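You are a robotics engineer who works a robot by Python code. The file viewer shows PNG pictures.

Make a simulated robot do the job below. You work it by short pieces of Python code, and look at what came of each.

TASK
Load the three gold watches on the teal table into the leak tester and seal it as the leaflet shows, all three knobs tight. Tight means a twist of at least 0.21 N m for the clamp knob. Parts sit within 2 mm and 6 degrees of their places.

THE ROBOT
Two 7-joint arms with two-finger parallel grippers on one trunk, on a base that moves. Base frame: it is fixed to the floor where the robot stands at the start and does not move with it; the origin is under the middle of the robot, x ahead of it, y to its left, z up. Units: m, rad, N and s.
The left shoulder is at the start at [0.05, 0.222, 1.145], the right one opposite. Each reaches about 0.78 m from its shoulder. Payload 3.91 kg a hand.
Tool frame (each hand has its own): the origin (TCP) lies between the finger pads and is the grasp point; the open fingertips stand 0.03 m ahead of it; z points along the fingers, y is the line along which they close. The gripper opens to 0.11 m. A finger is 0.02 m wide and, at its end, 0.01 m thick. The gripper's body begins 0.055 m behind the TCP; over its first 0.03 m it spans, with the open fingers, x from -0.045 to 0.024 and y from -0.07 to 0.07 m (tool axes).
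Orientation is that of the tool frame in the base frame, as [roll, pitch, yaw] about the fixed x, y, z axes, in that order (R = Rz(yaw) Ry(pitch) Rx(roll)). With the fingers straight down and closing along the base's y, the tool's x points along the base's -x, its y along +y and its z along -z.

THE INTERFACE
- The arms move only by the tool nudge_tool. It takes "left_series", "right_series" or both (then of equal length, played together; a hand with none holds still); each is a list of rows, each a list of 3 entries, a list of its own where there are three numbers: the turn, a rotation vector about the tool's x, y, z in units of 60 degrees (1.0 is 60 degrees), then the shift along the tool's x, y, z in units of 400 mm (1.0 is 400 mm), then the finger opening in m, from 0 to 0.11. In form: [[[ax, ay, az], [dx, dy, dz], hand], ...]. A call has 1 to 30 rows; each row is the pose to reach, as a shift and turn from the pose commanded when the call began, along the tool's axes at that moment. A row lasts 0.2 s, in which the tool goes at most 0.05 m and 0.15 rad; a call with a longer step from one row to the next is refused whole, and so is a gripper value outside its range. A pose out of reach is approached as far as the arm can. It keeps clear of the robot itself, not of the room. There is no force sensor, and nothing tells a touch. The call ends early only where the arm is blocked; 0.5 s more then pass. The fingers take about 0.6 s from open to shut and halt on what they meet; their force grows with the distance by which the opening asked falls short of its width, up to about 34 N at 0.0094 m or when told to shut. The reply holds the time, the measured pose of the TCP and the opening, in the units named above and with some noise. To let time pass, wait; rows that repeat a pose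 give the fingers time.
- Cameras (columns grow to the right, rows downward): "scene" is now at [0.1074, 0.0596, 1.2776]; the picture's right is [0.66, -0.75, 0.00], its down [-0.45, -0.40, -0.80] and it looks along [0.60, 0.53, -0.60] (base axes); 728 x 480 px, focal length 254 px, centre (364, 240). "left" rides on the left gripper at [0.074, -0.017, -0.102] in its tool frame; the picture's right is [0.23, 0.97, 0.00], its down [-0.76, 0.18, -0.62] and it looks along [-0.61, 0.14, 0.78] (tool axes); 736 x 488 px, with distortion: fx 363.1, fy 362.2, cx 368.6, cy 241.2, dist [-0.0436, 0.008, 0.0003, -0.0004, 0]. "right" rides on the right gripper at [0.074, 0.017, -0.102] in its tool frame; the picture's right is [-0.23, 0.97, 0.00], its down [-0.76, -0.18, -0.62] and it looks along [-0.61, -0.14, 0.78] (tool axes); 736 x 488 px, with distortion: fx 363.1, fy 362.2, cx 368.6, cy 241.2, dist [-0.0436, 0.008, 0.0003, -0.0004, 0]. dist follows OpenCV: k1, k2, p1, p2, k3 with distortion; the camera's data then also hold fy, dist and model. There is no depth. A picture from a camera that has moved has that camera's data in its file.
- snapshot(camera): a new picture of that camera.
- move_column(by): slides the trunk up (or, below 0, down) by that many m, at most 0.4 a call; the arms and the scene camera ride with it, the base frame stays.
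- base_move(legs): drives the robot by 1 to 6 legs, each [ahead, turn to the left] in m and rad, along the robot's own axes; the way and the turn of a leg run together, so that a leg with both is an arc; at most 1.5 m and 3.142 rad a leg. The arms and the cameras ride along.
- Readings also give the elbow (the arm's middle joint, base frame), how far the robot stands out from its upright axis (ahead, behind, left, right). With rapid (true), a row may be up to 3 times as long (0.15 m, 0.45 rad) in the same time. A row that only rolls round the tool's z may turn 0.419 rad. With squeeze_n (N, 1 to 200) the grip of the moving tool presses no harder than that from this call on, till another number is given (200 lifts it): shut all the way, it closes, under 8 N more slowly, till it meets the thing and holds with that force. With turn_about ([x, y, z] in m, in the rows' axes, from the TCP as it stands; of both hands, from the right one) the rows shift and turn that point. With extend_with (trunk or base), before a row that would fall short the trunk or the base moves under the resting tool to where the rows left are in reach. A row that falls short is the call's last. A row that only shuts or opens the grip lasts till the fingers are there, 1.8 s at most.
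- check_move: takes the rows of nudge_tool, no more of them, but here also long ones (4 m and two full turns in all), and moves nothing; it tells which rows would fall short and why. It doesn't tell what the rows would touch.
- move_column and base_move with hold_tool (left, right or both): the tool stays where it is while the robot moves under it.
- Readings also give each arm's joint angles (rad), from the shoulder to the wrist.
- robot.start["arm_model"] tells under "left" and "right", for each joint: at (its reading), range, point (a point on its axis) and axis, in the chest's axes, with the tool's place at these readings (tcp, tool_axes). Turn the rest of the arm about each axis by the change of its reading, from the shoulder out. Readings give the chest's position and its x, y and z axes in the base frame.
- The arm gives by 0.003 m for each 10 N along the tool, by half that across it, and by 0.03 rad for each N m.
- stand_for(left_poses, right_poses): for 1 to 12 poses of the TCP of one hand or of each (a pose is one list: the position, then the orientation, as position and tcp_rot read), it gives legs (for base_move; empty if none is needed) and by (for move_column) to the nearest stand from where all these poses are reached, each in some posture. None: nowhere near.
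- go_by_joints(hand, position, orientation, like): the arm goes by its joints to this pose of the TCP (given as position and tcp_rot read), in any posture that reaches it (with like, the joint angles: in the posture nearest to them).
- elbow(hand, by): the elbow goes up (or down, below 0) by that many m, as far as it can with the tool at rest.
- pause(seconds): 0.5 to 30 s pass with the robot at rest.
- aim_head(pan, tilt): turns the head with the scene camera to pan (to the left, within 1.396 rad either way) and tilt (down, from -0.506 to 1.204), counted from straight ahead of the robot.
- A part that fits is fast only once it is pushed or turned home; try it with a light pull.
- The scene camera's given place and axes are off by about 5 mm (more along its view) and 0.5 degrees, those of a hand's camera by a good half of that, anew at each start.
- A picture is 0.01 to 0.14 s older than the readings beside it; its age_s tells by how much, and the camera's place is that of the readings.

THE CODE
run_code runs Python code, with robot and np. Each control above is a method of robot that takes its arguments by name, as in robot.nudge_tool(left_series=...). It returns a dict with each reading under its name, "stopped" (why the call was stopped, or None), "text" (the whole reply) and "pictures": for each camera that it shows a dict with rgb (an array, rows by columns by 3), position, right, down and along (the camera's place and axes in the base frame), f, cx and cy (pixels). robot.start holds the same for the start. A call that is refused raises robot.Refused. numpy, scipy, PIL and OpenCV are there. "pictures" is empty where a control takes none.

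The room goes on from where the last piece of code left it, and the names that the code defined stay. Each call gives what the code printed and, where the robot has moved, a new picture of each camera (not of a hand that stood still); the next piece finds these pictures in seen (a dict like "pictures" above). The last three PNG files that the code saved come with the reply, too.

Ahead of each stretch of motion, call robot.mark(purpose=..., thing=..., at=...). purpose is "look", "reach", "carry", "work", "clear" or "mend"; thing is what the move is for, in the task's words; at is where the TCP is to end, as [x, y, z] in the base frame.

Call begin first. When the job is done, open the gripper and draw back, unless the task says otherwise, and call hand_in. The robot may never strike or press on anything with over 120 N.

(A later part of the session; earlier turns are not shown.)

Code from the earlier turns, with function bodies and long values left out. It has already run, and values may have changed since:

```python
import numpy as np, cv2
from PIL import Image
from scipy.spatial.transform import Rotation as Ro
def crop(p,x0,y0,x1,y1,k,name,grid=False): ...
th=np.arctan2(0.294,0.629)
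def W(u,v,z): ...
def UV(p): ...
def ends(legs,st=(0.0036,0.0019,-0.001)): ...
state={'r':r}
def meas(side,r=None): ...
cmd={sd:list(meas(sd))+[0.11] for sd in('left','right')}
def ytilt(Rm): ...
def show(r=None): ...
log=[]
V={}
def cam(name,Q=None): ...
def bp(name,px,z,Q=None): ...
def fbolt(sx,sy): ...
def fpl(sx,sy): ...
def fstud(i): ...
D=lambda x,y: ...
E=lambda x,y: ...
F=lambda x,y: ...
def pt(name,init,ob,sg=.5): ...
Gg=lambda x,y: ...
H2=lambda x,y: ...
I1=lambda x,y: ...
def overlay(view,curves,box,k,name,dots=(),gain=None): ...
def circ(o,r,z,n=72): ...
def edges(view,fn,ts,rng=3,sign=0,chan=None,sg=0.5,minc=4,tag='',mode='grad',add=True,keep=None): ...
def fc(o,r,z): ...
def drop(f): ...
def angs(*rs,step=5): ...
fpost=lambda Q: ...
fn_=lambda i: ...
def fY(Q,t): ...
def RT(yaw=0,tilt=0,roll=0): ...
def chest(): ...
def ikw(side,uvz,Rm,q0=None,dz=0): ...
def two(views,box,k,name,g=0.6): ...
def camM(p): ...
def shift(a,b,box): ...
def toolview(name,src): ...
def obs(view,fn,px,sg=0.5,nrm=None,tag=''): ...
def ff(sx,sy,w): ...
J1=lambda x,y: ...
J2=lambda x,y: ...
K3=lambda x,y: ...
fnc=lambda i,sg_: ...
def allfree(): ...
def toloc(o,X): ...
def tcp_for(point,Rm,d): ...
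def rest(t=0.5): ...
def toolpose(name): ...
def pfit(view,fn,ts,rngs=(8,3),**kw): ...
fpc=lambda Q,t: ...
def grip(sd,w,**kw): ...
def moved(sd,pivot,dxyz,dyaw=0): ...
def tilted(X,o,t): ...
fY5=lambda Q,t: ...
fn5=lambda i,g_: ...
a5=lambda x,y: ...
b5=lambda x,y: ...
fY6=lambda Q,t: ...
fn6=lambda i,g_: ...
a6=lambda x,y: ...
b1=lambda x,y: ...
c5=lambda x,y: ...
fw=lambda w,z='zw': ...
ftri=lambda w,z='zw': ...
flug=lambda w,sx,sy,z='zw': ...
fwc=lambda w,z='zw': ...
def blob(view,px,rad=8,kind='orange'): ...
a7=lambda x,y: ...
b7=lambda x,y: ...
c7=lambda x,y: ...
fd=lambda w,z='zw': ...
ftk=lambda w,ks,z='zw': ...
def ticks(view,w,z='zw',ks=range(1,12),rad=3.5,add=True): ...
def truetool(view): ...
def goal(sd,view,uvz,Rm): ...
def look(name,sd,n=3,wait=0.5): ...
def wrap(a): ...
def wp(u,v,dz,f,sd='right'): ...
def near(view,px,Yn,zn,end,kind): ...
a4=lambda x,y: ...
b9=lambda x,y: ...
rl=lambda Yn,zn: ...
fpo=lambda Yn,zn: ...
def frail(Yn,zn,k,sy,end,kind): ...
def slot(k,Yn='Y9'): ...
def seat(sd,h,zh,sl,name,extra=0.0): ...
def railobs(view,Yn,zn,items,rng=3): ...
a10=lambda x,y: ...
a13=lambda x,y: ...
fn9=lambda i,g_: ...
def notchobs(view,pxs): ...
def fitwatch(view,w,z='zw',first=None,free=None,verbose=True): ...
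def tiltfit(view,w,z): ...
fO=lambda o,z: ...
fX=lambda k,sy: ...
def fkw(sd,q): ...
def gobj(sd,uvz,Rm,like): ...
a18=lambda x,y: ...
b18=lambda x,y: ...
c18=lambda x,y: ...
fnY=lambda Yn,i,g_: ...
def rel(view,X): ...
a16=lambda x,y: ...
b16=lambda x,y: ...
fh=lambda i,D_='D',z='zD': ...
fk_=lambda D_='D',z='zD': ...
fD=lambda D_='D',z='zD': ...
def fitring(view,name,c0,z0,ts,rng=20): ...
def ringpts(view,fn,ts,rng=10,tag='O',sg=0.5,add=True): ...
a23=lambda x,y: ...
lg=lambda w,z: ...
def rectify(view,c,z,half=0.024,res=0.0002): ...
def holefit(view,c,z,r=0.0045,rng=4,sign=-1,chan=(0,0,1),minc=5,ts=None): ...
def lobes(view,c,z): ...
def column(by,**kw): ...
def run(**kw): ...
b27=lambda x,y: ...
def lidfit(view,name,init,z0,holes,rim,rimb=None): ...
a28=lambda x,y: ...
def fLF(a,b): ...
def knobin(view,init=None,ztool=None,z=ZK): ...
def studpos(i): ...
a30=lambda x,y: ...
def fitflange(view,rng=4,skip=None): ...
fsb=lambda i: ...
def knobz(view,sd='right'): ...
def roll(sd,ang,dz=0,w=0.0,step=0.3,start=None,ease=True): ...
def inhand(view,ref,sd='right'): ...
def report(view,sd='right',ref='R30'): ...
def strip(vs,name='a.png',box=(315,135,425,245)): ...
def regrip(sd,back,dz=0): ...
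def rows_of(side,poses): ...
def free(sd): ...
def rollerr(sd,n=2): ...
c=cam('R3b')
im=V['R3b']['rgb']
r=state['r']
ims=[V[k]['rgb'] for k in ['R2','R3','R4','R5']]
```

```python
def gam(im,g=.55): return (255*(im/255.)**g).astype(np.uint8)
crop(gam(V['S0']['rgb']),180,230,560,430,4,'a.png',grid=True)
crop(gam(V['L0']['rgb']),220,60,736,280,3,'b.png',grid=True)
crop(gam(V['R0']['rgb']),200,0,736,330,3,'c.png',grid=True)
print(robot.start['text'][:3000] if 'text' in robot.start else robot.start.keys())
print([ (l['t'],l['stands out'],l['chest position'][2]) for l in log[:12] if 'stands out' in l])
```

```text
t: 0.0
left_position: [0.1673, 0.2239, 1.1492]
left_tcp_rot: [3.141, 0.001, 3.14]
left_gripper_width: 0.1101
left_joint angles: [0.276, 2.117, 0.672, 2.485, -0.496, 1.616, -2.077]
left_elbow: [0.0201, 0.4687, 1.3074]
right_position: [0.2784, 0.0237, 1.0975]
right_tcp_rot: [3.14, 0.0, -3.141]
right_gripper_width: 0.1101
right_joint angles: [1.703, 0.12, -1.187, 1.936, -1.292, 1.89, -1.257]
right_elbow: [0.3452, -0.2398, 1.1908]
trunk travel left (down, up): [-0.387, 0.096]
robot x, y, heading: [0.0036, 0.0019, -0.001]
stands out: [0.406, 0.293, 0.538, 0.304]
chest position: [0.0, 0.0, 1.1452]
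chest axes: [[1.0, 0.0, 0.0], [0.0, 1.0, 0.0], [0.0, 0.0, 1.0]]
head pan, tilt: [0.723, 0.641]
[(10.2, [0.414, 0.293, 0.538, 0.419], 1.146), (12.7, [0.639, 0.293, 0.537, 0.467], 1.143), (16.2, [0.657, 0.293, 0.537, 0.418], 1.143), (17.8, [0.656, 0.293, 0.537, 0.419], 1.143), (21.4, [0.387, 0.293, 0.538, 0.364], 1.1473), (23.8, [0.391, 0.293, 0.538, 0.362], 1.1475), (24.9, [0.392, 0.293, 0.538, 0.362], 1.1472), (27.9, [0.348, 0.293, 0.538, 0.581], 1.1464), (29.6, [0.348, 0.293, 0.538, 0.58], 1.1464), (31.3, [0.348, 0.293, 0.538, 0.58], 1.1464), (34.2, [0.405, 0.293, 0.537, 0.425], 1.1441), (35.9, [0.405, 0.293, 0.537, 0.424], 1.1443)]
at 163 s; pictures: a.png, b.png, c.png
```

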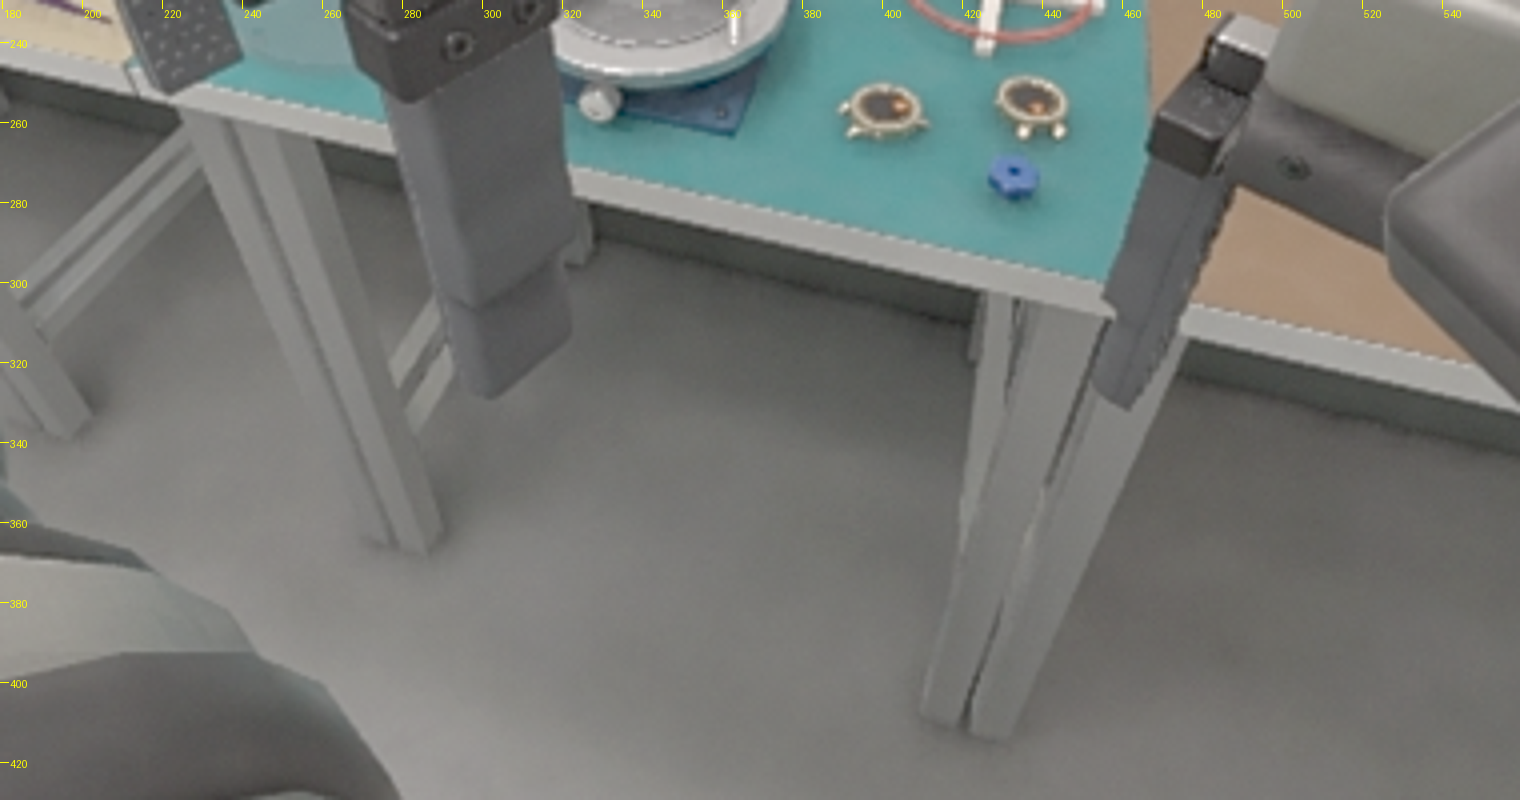

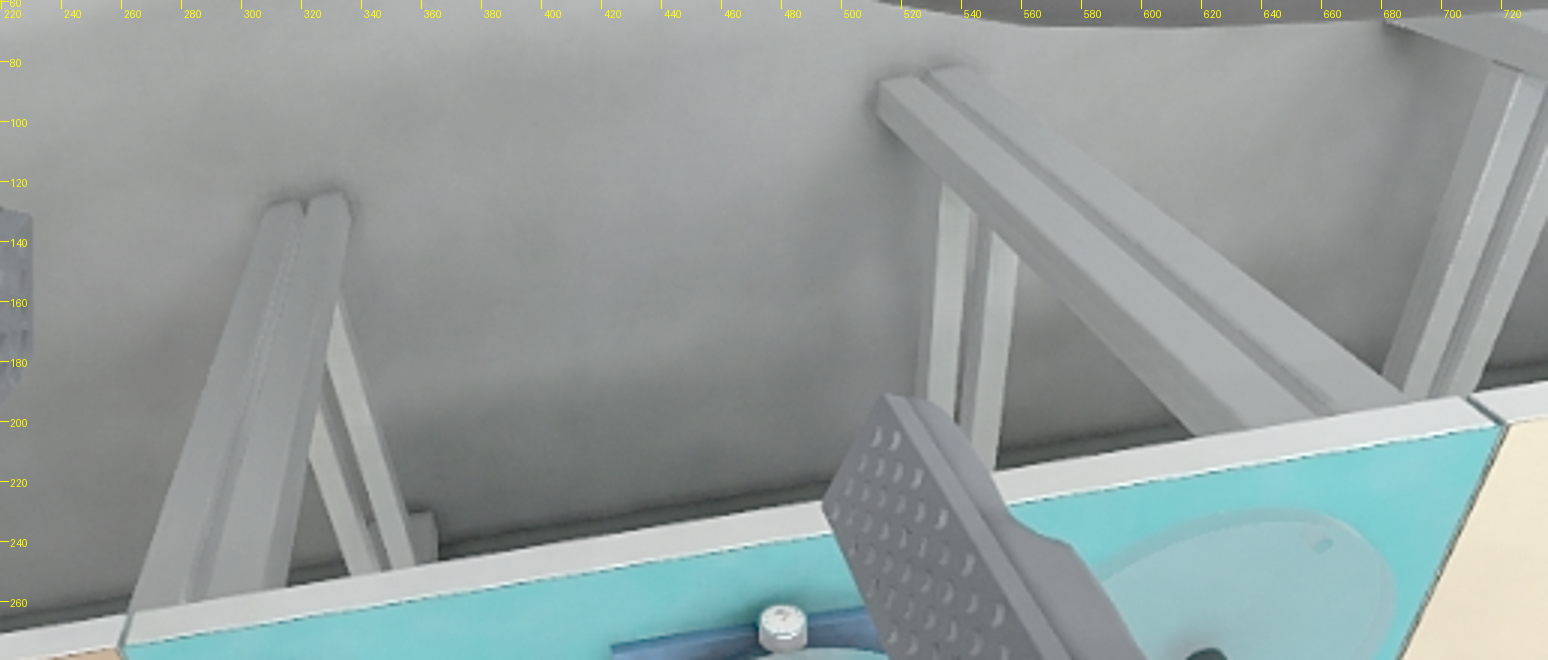

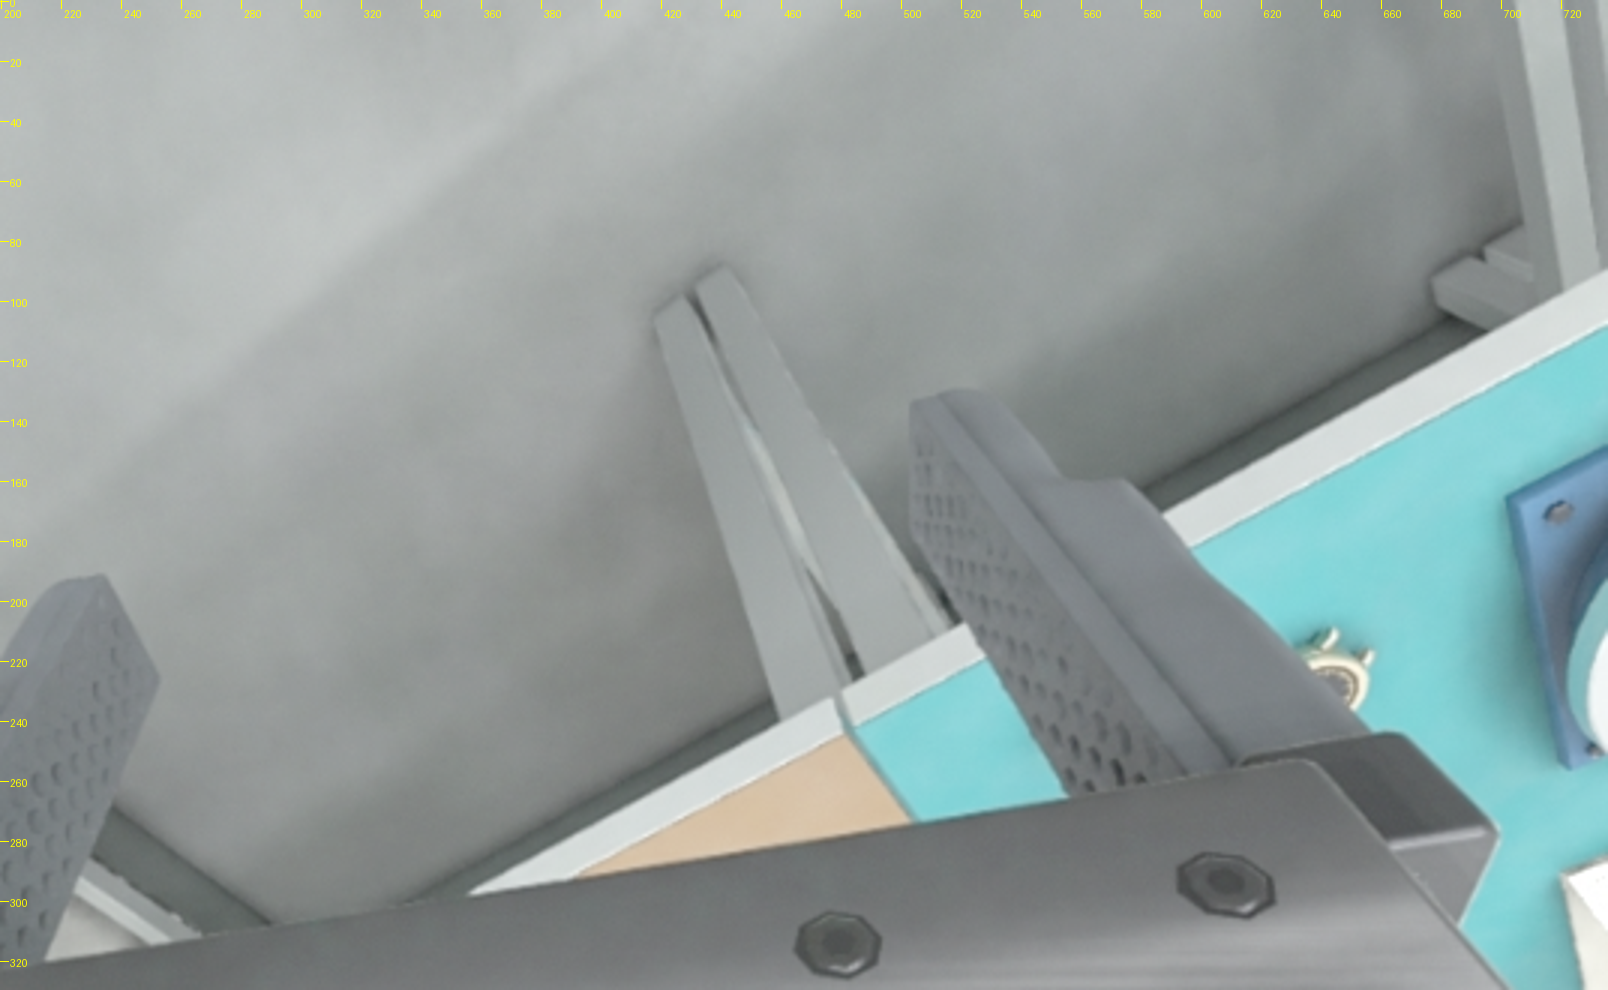

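```python
def B(view,pts,z): return np.round(bp(view,pts,z),3)
print('L0 skirting',B('L0',[[220+450/3,60+545/3],[220+800/3,60+480/3],[220+1010/3,60+452/3],[220+1500/3,60+370/3],[220+20/3,60+612/3]],0))
print('R0 skirting',B('R0',[[200+420/3,895/3],[200+760/3,705/3],[200+1160/3,480/3],[200+1440/3,322/3]],0))
print('S0 skirting',B('S0',[[180+610/4,230+243/4],[180+960/4,230+322/4],[180+1200/4,230+382/4],[180+1500/4,230+452/4]],0))
print('L0 legs',B('L0',[[220+263/3,60+205/3],[220+298/3,60+200/3],[220+307/3,60+198/3],[220+342/3,60+192/3],[220+352/3,60+212/3],[220+878/3,60+82/3],[220+880/3,60+110/3],[220+918/3,60+76/3],[220+926/3,60+72/3],[220+963/3,60+66/3],[220+432/3,60+512/3],[220+438/3,60+530/3]],0))
print('R0 legs',B('R0',[[200+655/3,318/3],[200+685/3,295/3],[200+693/3,288/3],[200+724/3,265/3],[200+1430/3,280/3],[200+1440/3,310/3],[200+1475/3,255/3]],0))
print('table corners',B('L0',[[220+122/3,60+648/3],[220+1500/3,60+426/3]],0.82),B('R0',[[200+852/3,728/3]],.82))
print('back edge R3b',B('R3b',[[310,272],[400,226],[500,165],[600,103],[660,68]],.82))
print('foot R3b',B('R3b',[[404,129],[383,0],[480,95],[508,80],[479,81]],.826))
def query(uvz,Rm,sd='right'):
    ps=[[*map(float,W(*uvz)),*map(float,Ro.from_matrix(Rm).as_euler('xyz'))]]
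    r=robot.stand_for(**{sd+'_poses':ps});return r
for sd in('right','left'):
  for yaw in (0,1.57,-1.57,3.14):
    r=query((0.555,0.118,0.857),RT(yaw),sd);print(sd,yaw,{k:v for k,v in r.items() if k not in('pictures',)})
```

```text
L0 skirting [[ 0.616 -0.301  0.   ]
 [ 0.605  0.206  0.   ]
 [ 0.618  0.495  0.   ]
 [ 0.618  1.143  0.   ]
 [ 0.605 -0.982  0.   ]]
R0 skirting [[ 0.609 -1.212  0.   ]
 [ 0.61  -0.584  0.   ]
 [ 0.61  -0.024  0.   ]
 [ 0.611  0.295  0.   ]]
S0 skirting [[ 0.602  0.268  0.   ]
 [ 0.608 -0.298  0.   ]
 [ 0.601 -0.641  0.   ]
 [ 0.602 -1.026  0.   ]]
L0 legs [[ 0.065 -0.408  0.   ]
 [ 0.068 -0.366  0.   ]
 [ 0.068 -0.355  0.   ]
 [ 0.07  -0.313  0.   ]
 [ 0.096 -0.308  0.   ]
 [ 0.072  0.301  0.   ]
 [ 0.104  0.303  0.   ]
 [ 0.074  0.344  0.   ]
 [ 0.072  0.353  0.   ]
 [ 0.073  0.393  0.   ]
 [ 0.551 -0.313  0.   ]
 [ 0.585 -0.312  0.   ]]
R0 legs [[ 0.071 -0.403  0.   ]
 [ 0.07  -0.363  0.   ]
 [ 0.069 -0.352  0.   ]
 [ 0.069 -0.313  0.   ]
 [ 0.553  0.296  0.   ]
 [ 0.596  0.298  0.   ]
 [ 0.554  0.341  0.   ]]
table corners [[ 0.005 -0.355  0.82 ]
 [ 0.007  0.342  0.82 ]] [[ 0.003 -0.356  0.82 ]]
back edge R3b [[ 0.603 -0.229  0.82 ]
 [ 0.611 -0.127  0.82 ]
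 [ 0.609  0.009  0.82 ]
 [ 0.604  0.176  0.82 ]
 [ 0.605  0.297  0.82 ]]
foot R3b [[ 0.509 -0.107  0.826]
 [ 0.414 -0.105  0.826]
 [ 0.513 -0.023  0.826]
 [ 0.513  0.011  0.826]
 [ 0.5   -0.024  0.826]]
right 0 {'stopped': None, 'text': 'legs: [[0.0, -1.571], [-0.075, 0.0], [0.0, 2.618]]\nby: -0.2', 'legs': [[0.0, -1.571], [-0.075, 0.0], [0.0, 2.618]], 'by': -0.2}
right 1.57 {'stopped': None, 'text': 'legs: [[0.0, -1.571], [-0.075, 0.0], [0.0, 2.618]]\nby: -0.2', 'legs': [[0.0, -1.571], [-0.075, 0.0], [0.0, 2.618]], 'by': -0.2}
right -1.57 {'stopped': None, 'text': 'legs: [[0.0, -1.571], [-0.075, 0.0], [0.0, 2.618]]\nby: -0.2', 'legs': [[0.0, -1.571], [-0.075, 0.0], [0.0, 2.618]], 'by': -0.2}
right 3.14 {'stopped': None, 'text': 'legs: [[0.0, -1.571], [-0.075, 0.0], [0.0, 2.618]]\nby: -0.2', 'legs': [[0.0, -1.571], [-0.075, 0.0], [0.0, 2.618]], 'by': -0.2}
left 0 {'stopped': None, 'text': 'legs: [[0.075, 0.0], [0.0, -0.524]]\nby: -0.3', 'legs': [[0.075, 0.0], [0.0, -0.524]], 'by': -0.3}
left 1.57 {'stopped': None, 'text': 'legs: [[0.075, 0.0], [0.0, -0.524]]\nby: -0.3', 'legs': [[0.075, 0.0], [0.0, -0.524]], 'by': -0.3}
left -1.57 {'stopped': None, 'text': 'legs: [[0.075, 0.0], [0.0, -0.524]]\nby: -0.3', 'legs': [[0.075, 0.0], [0.0, -0.524]], 'by': -0.3}
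left 3.14 {'stopped': None, 'text': 'legs: [[0.075, 0.0], [0.0, -0.524]]\nby: -0.3', 'legs': [[0.075, 0.0], [0.0, -0.524]], 'by': -0.3}
at 163 s; pictures: scene
```

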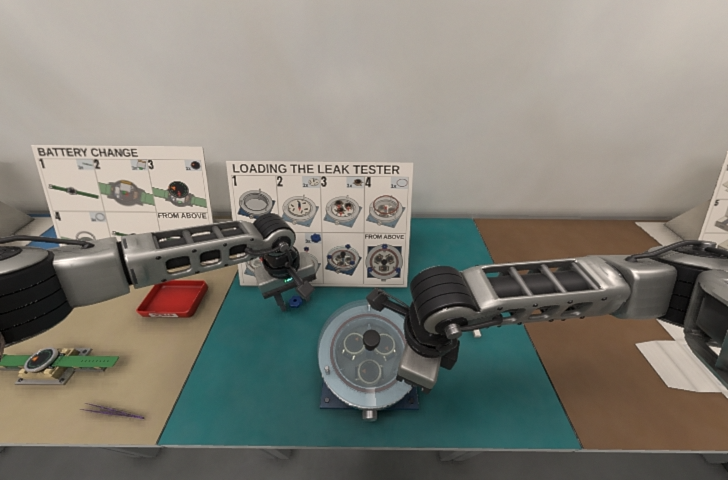

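```python
vs=['R%d'%i for i in range(30,52)]
for v in vs: print(v,np.round(ytilt(truetool(v)[1])[0],2),end='; ')
def sheet(vs,name,nc=3,sc=.7):
    ims=[cv2.putText(cv2.resize(gam(V[v]['rgb'],.8),None,fx=sc,fy=sc,interpolation=cv2.INTER_AREA),v,(5,25),0,.8,(255,0,0),2) for v in vs]
    while len(ims)%nc: ims.append(ims[0]*0)
    Image.fromarray(np.vstack([np.hstack(ims[i:i+nc]) for i in range(0,len(ims),nc)])).save(name)
sheet(vs[:12],'a.png');sheet(vs[12:],'b.png')
sheet(['R9','R10','R12','R13','R14','L15','L16','L18','L19','L20','R21','L26'],'c.png')
```

```text
R30 1.47; R31 1.47; R32 1.47; R33 -0.62; R34 -2.71; R35 2.07; R36 1.02; R37 2.06; R38 -2.12; R39 2.06; R40 -1.08; R41 3.11; R42 1.91; R43 -1.23; R44 -2.73; R45 2.86; R46 2.0; R47 -0.63; R48 -0.64; R49 -1.44; R50 -1.78; R51 -1.97;
at 163 s; pictures: a.png, b.png, c.png
```

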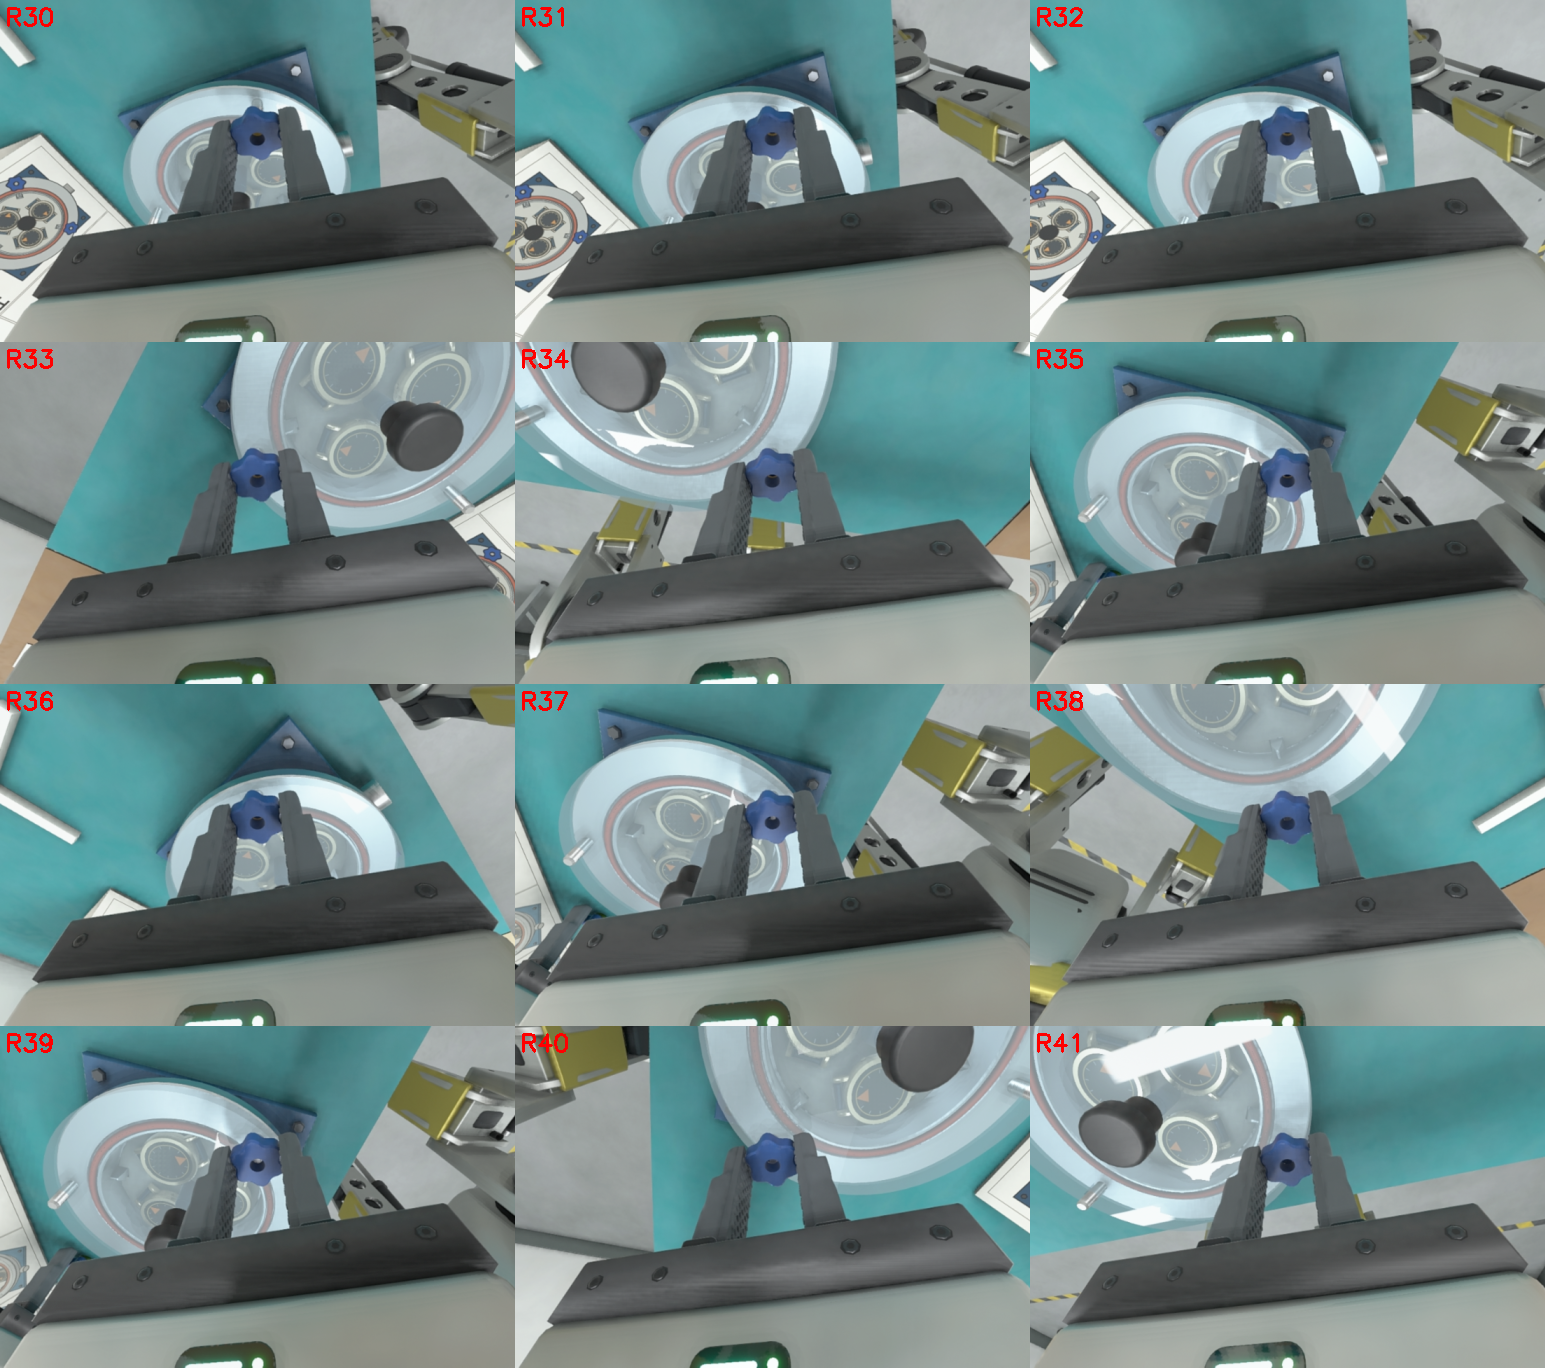

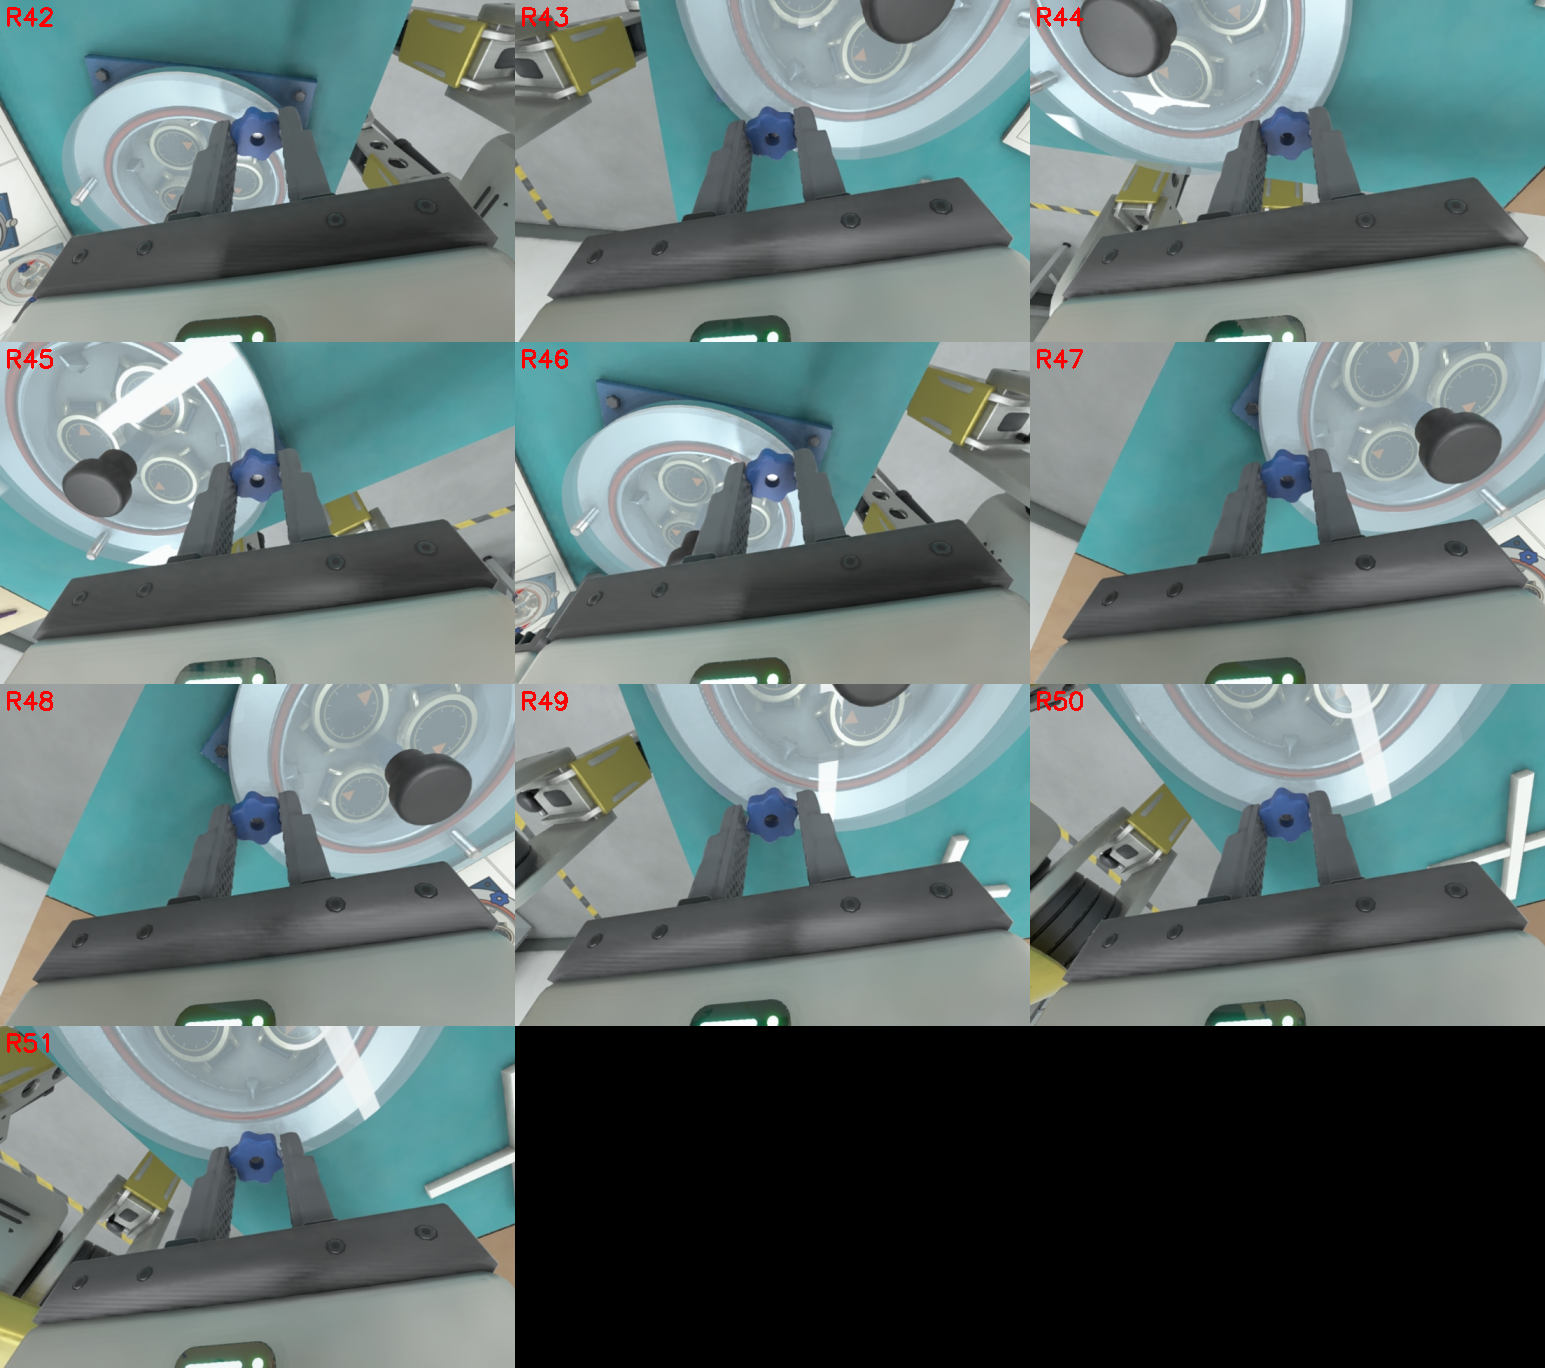

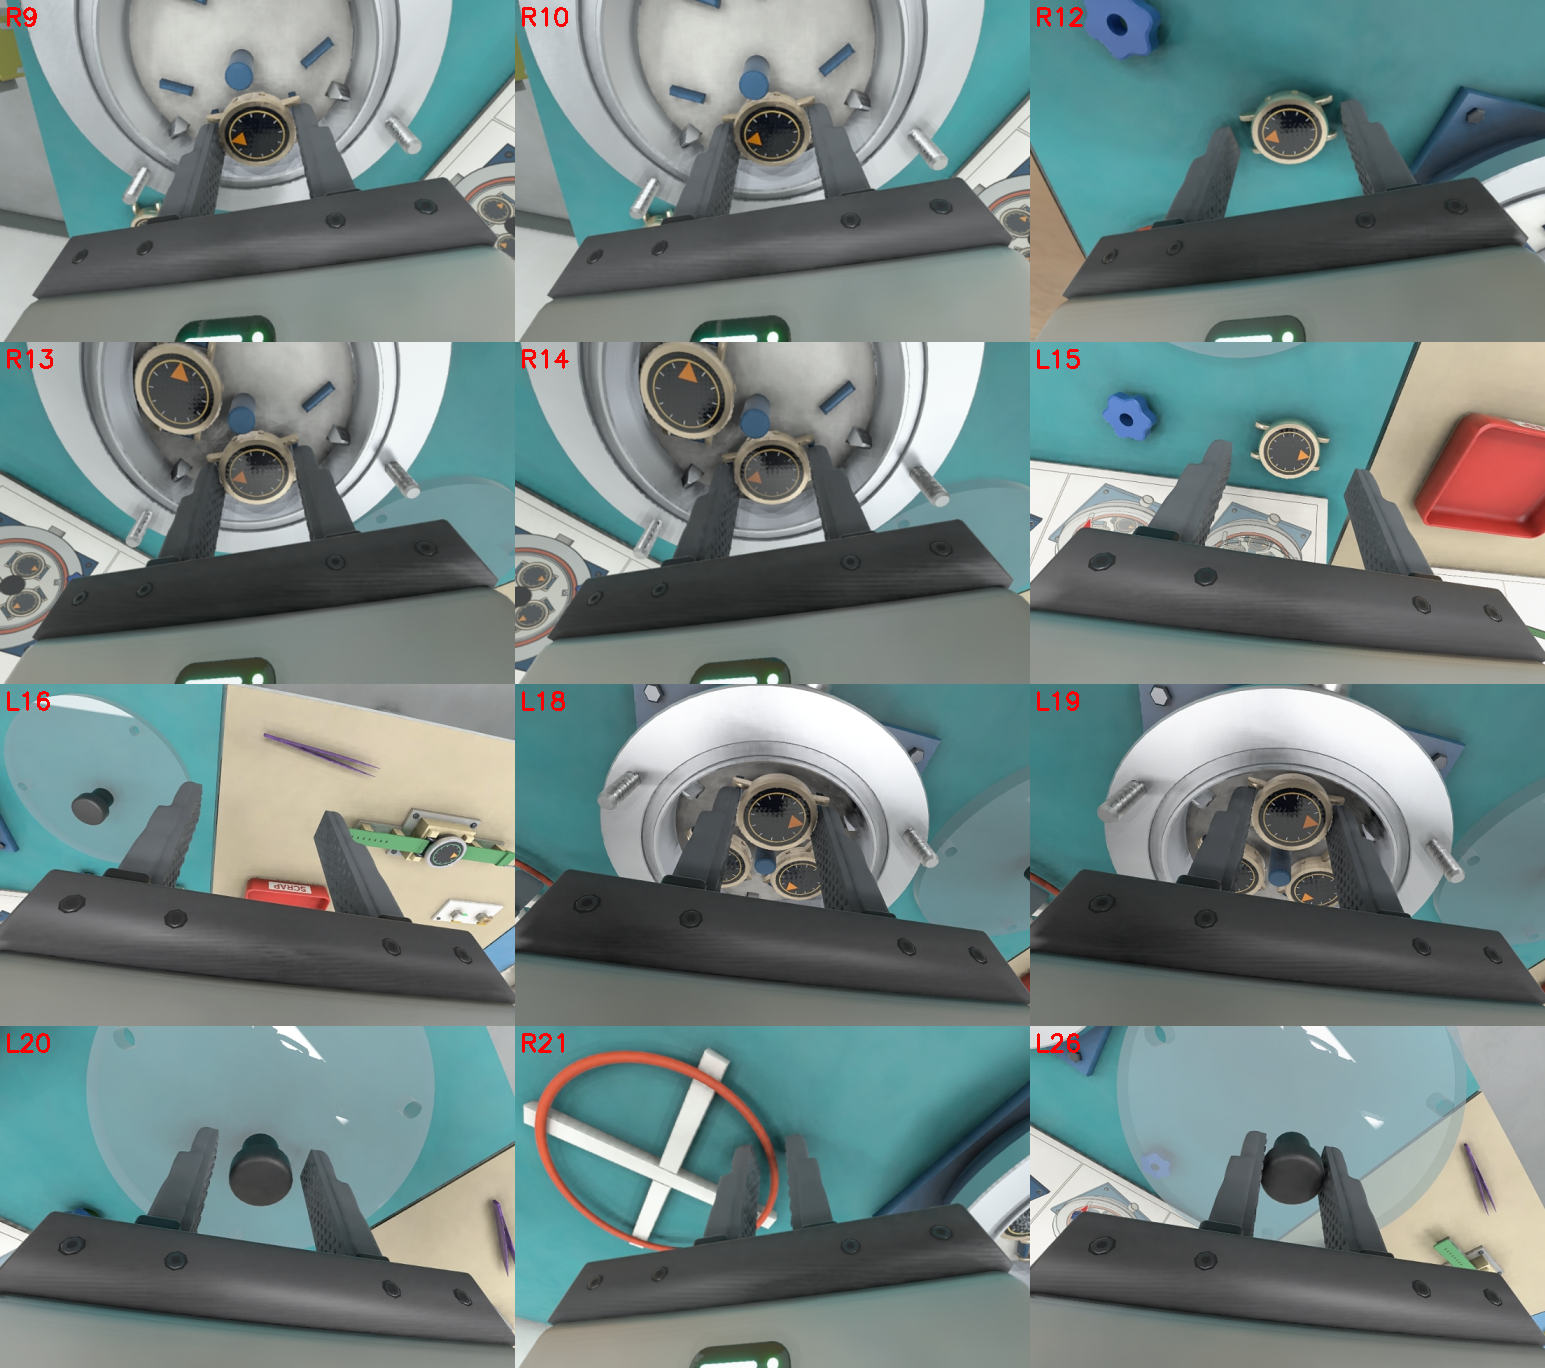

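```python
st0=tuple(state['r']['robot x, y, heading'])
def standof(r):
    if r.get('legs') is None: return None
    x,y,h=ends(r['legs'],st0);p=UV(np.array([x,y,0]));return np.round([p[0],p[1],wrap(h-th),1.2327+(r['by'] or 0)],3)
for sd in('right','left'):
  for u,z in [(0.555,0.857),(0.6,0.857),(0.63,0.857),(0.66,.857),(0.7,.857),(0.555,1.05),(0.6,1.05),(0.63,1.05),(0.66,1.05),(0.7,1.05)]:
    r=query((u,0.118,z),RT(0),sd);s=standof(r)
    if s is None: print(sd,u,z,r['text']);continue
    sg=-1 if sd=='right' else 1
    sh=s[:2]+np.array([[np.cos(s[2]),-np.sin(s[2])],[np.sin(s[2]),np.cos(s[2])]])@[0.05,sg*0.222]
    print(sd,u,z,'stand',s,'shoulder',sh.round(3),r['legs'])
```

```text
right 0.555 0.857 stand [-0.196  0.074  1.174  1.033] shoulder [0.028 0.034] [[0.0, -1.571], [-0.075, 0.0], [0.0, 2.618]]
right 0.6 0.857 legs: None
by: None
right 0.63 0.857 legs: None
by: None
right 0.66 0.857 legs: None
by: None
right 0.7 0.857 legs: None
by: None
right 0.555 1.05 stand [-0.196  0.074  1.174  1.233] shoulder [0.028 0.034] [[0.0, -1.571], [-0.075, 0.0], [0.0, 2.618]]
right 0.6 1.05 legs: None
by: None
right 0.63 1.05 legs: None
by: None
right 0.66 1.05 legs: None
by: None
right 0.7 1.05 legs: None
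by: None
left 0.555 0.857 stand [-0.112  0.009 -0.397  0.933] shoulder [0.02  0.194] [[0.075, 0.0], [0.0, -0.524]]
left 0.6 0.857 legs: None
by: None
left 0.63 0.857 legs: None
by: None
left 0.66 0.857 legs: None
by: None
left 0.7 0.857 legs: None
by: None
left 0.555 1.05 stand [-0.196  0.074 -0.92   1.233] shoulder [0.011 0.169] [[0.0, -1.571], [-0.075, 0.0], [0.0, 0.524]]
left 0.6 1.05 legs: None
by: None
left 0.63 1.05 legs: None
by: None
left 0.66 1.05 legs: None
by: None
left 0.7 1.05 legs: None
by: None
at 163 s; pictures: scene
```

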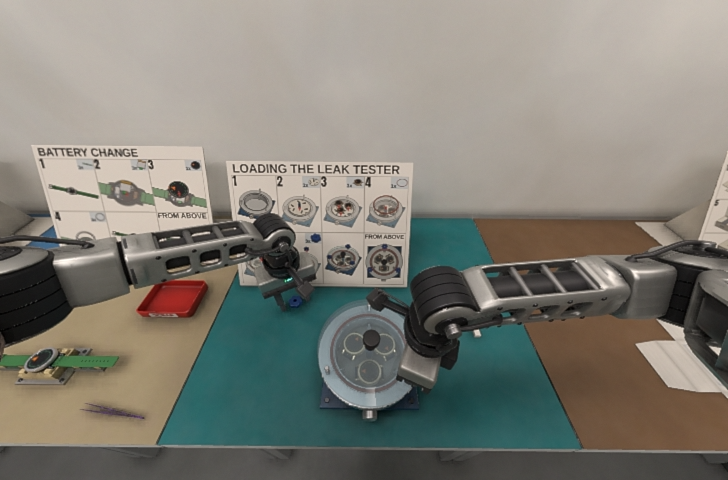

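```python
def grid2(vs,box,k,name):
    outs=[]
    for v in vs:
        crop(gam(V[v]['rgb'],.7),*box,k,'t.png',grid=True);outs.append(np.array(Image.open('t.png')))
    Image.fromarray(np.hstack(outs)).save(name)
grid2(['R38','R51'],(0,0,290,488),3,'a.png')
grid2(['R50','R49'],(0,0,290,488),3,'b.png')
grid2(['R42','R35'],(460,0,736,400),3,'c.png')
import os;os.remove('t.png')
for v in ['R38','R51','R50','R49','R42','R35','R43','R46','R34','R44']: print(v,UV(cam(v)['position']).round(3),V[v]['r']['chest position'])
```

```text
R38 [ 0.156 -0.03   1.023] [0.216, 0.3653, 1.2338]
R51 [ 0.146 -0.023  1.02 ] [0.2154, 0.3641, 1.2327]
R50 [ 0.134 -0.015  1.021] [0.2154, 0.3641, 1.2327]
R49 [ 0.11  -0.009  1.02 ] [0.2154, 0.3641, 1.2327]
R42 [ 0.109 -0.158  1.022] [0.2178, 0.3645, 1.2336]
R35 [ 0.121 -0.155  1.025] [0.2165, 0.3649, 1.232]
R43 [ 0.094 -0.006  1.021] [0.2147, 0.365, 1.234]
R46 [ 0.116 -0.157  1.02 ] [0.2155, 0.3641, 1.2328]
R34 [ 0.176 -0.068  1.026] [0.2158, 0.3643, 1.2327]
R44 [ 0.177 -0.07   1.022] [0.2157, 0.3642, 1.2329]
at 163 s; pictures: a.png, b.png, c.png
```

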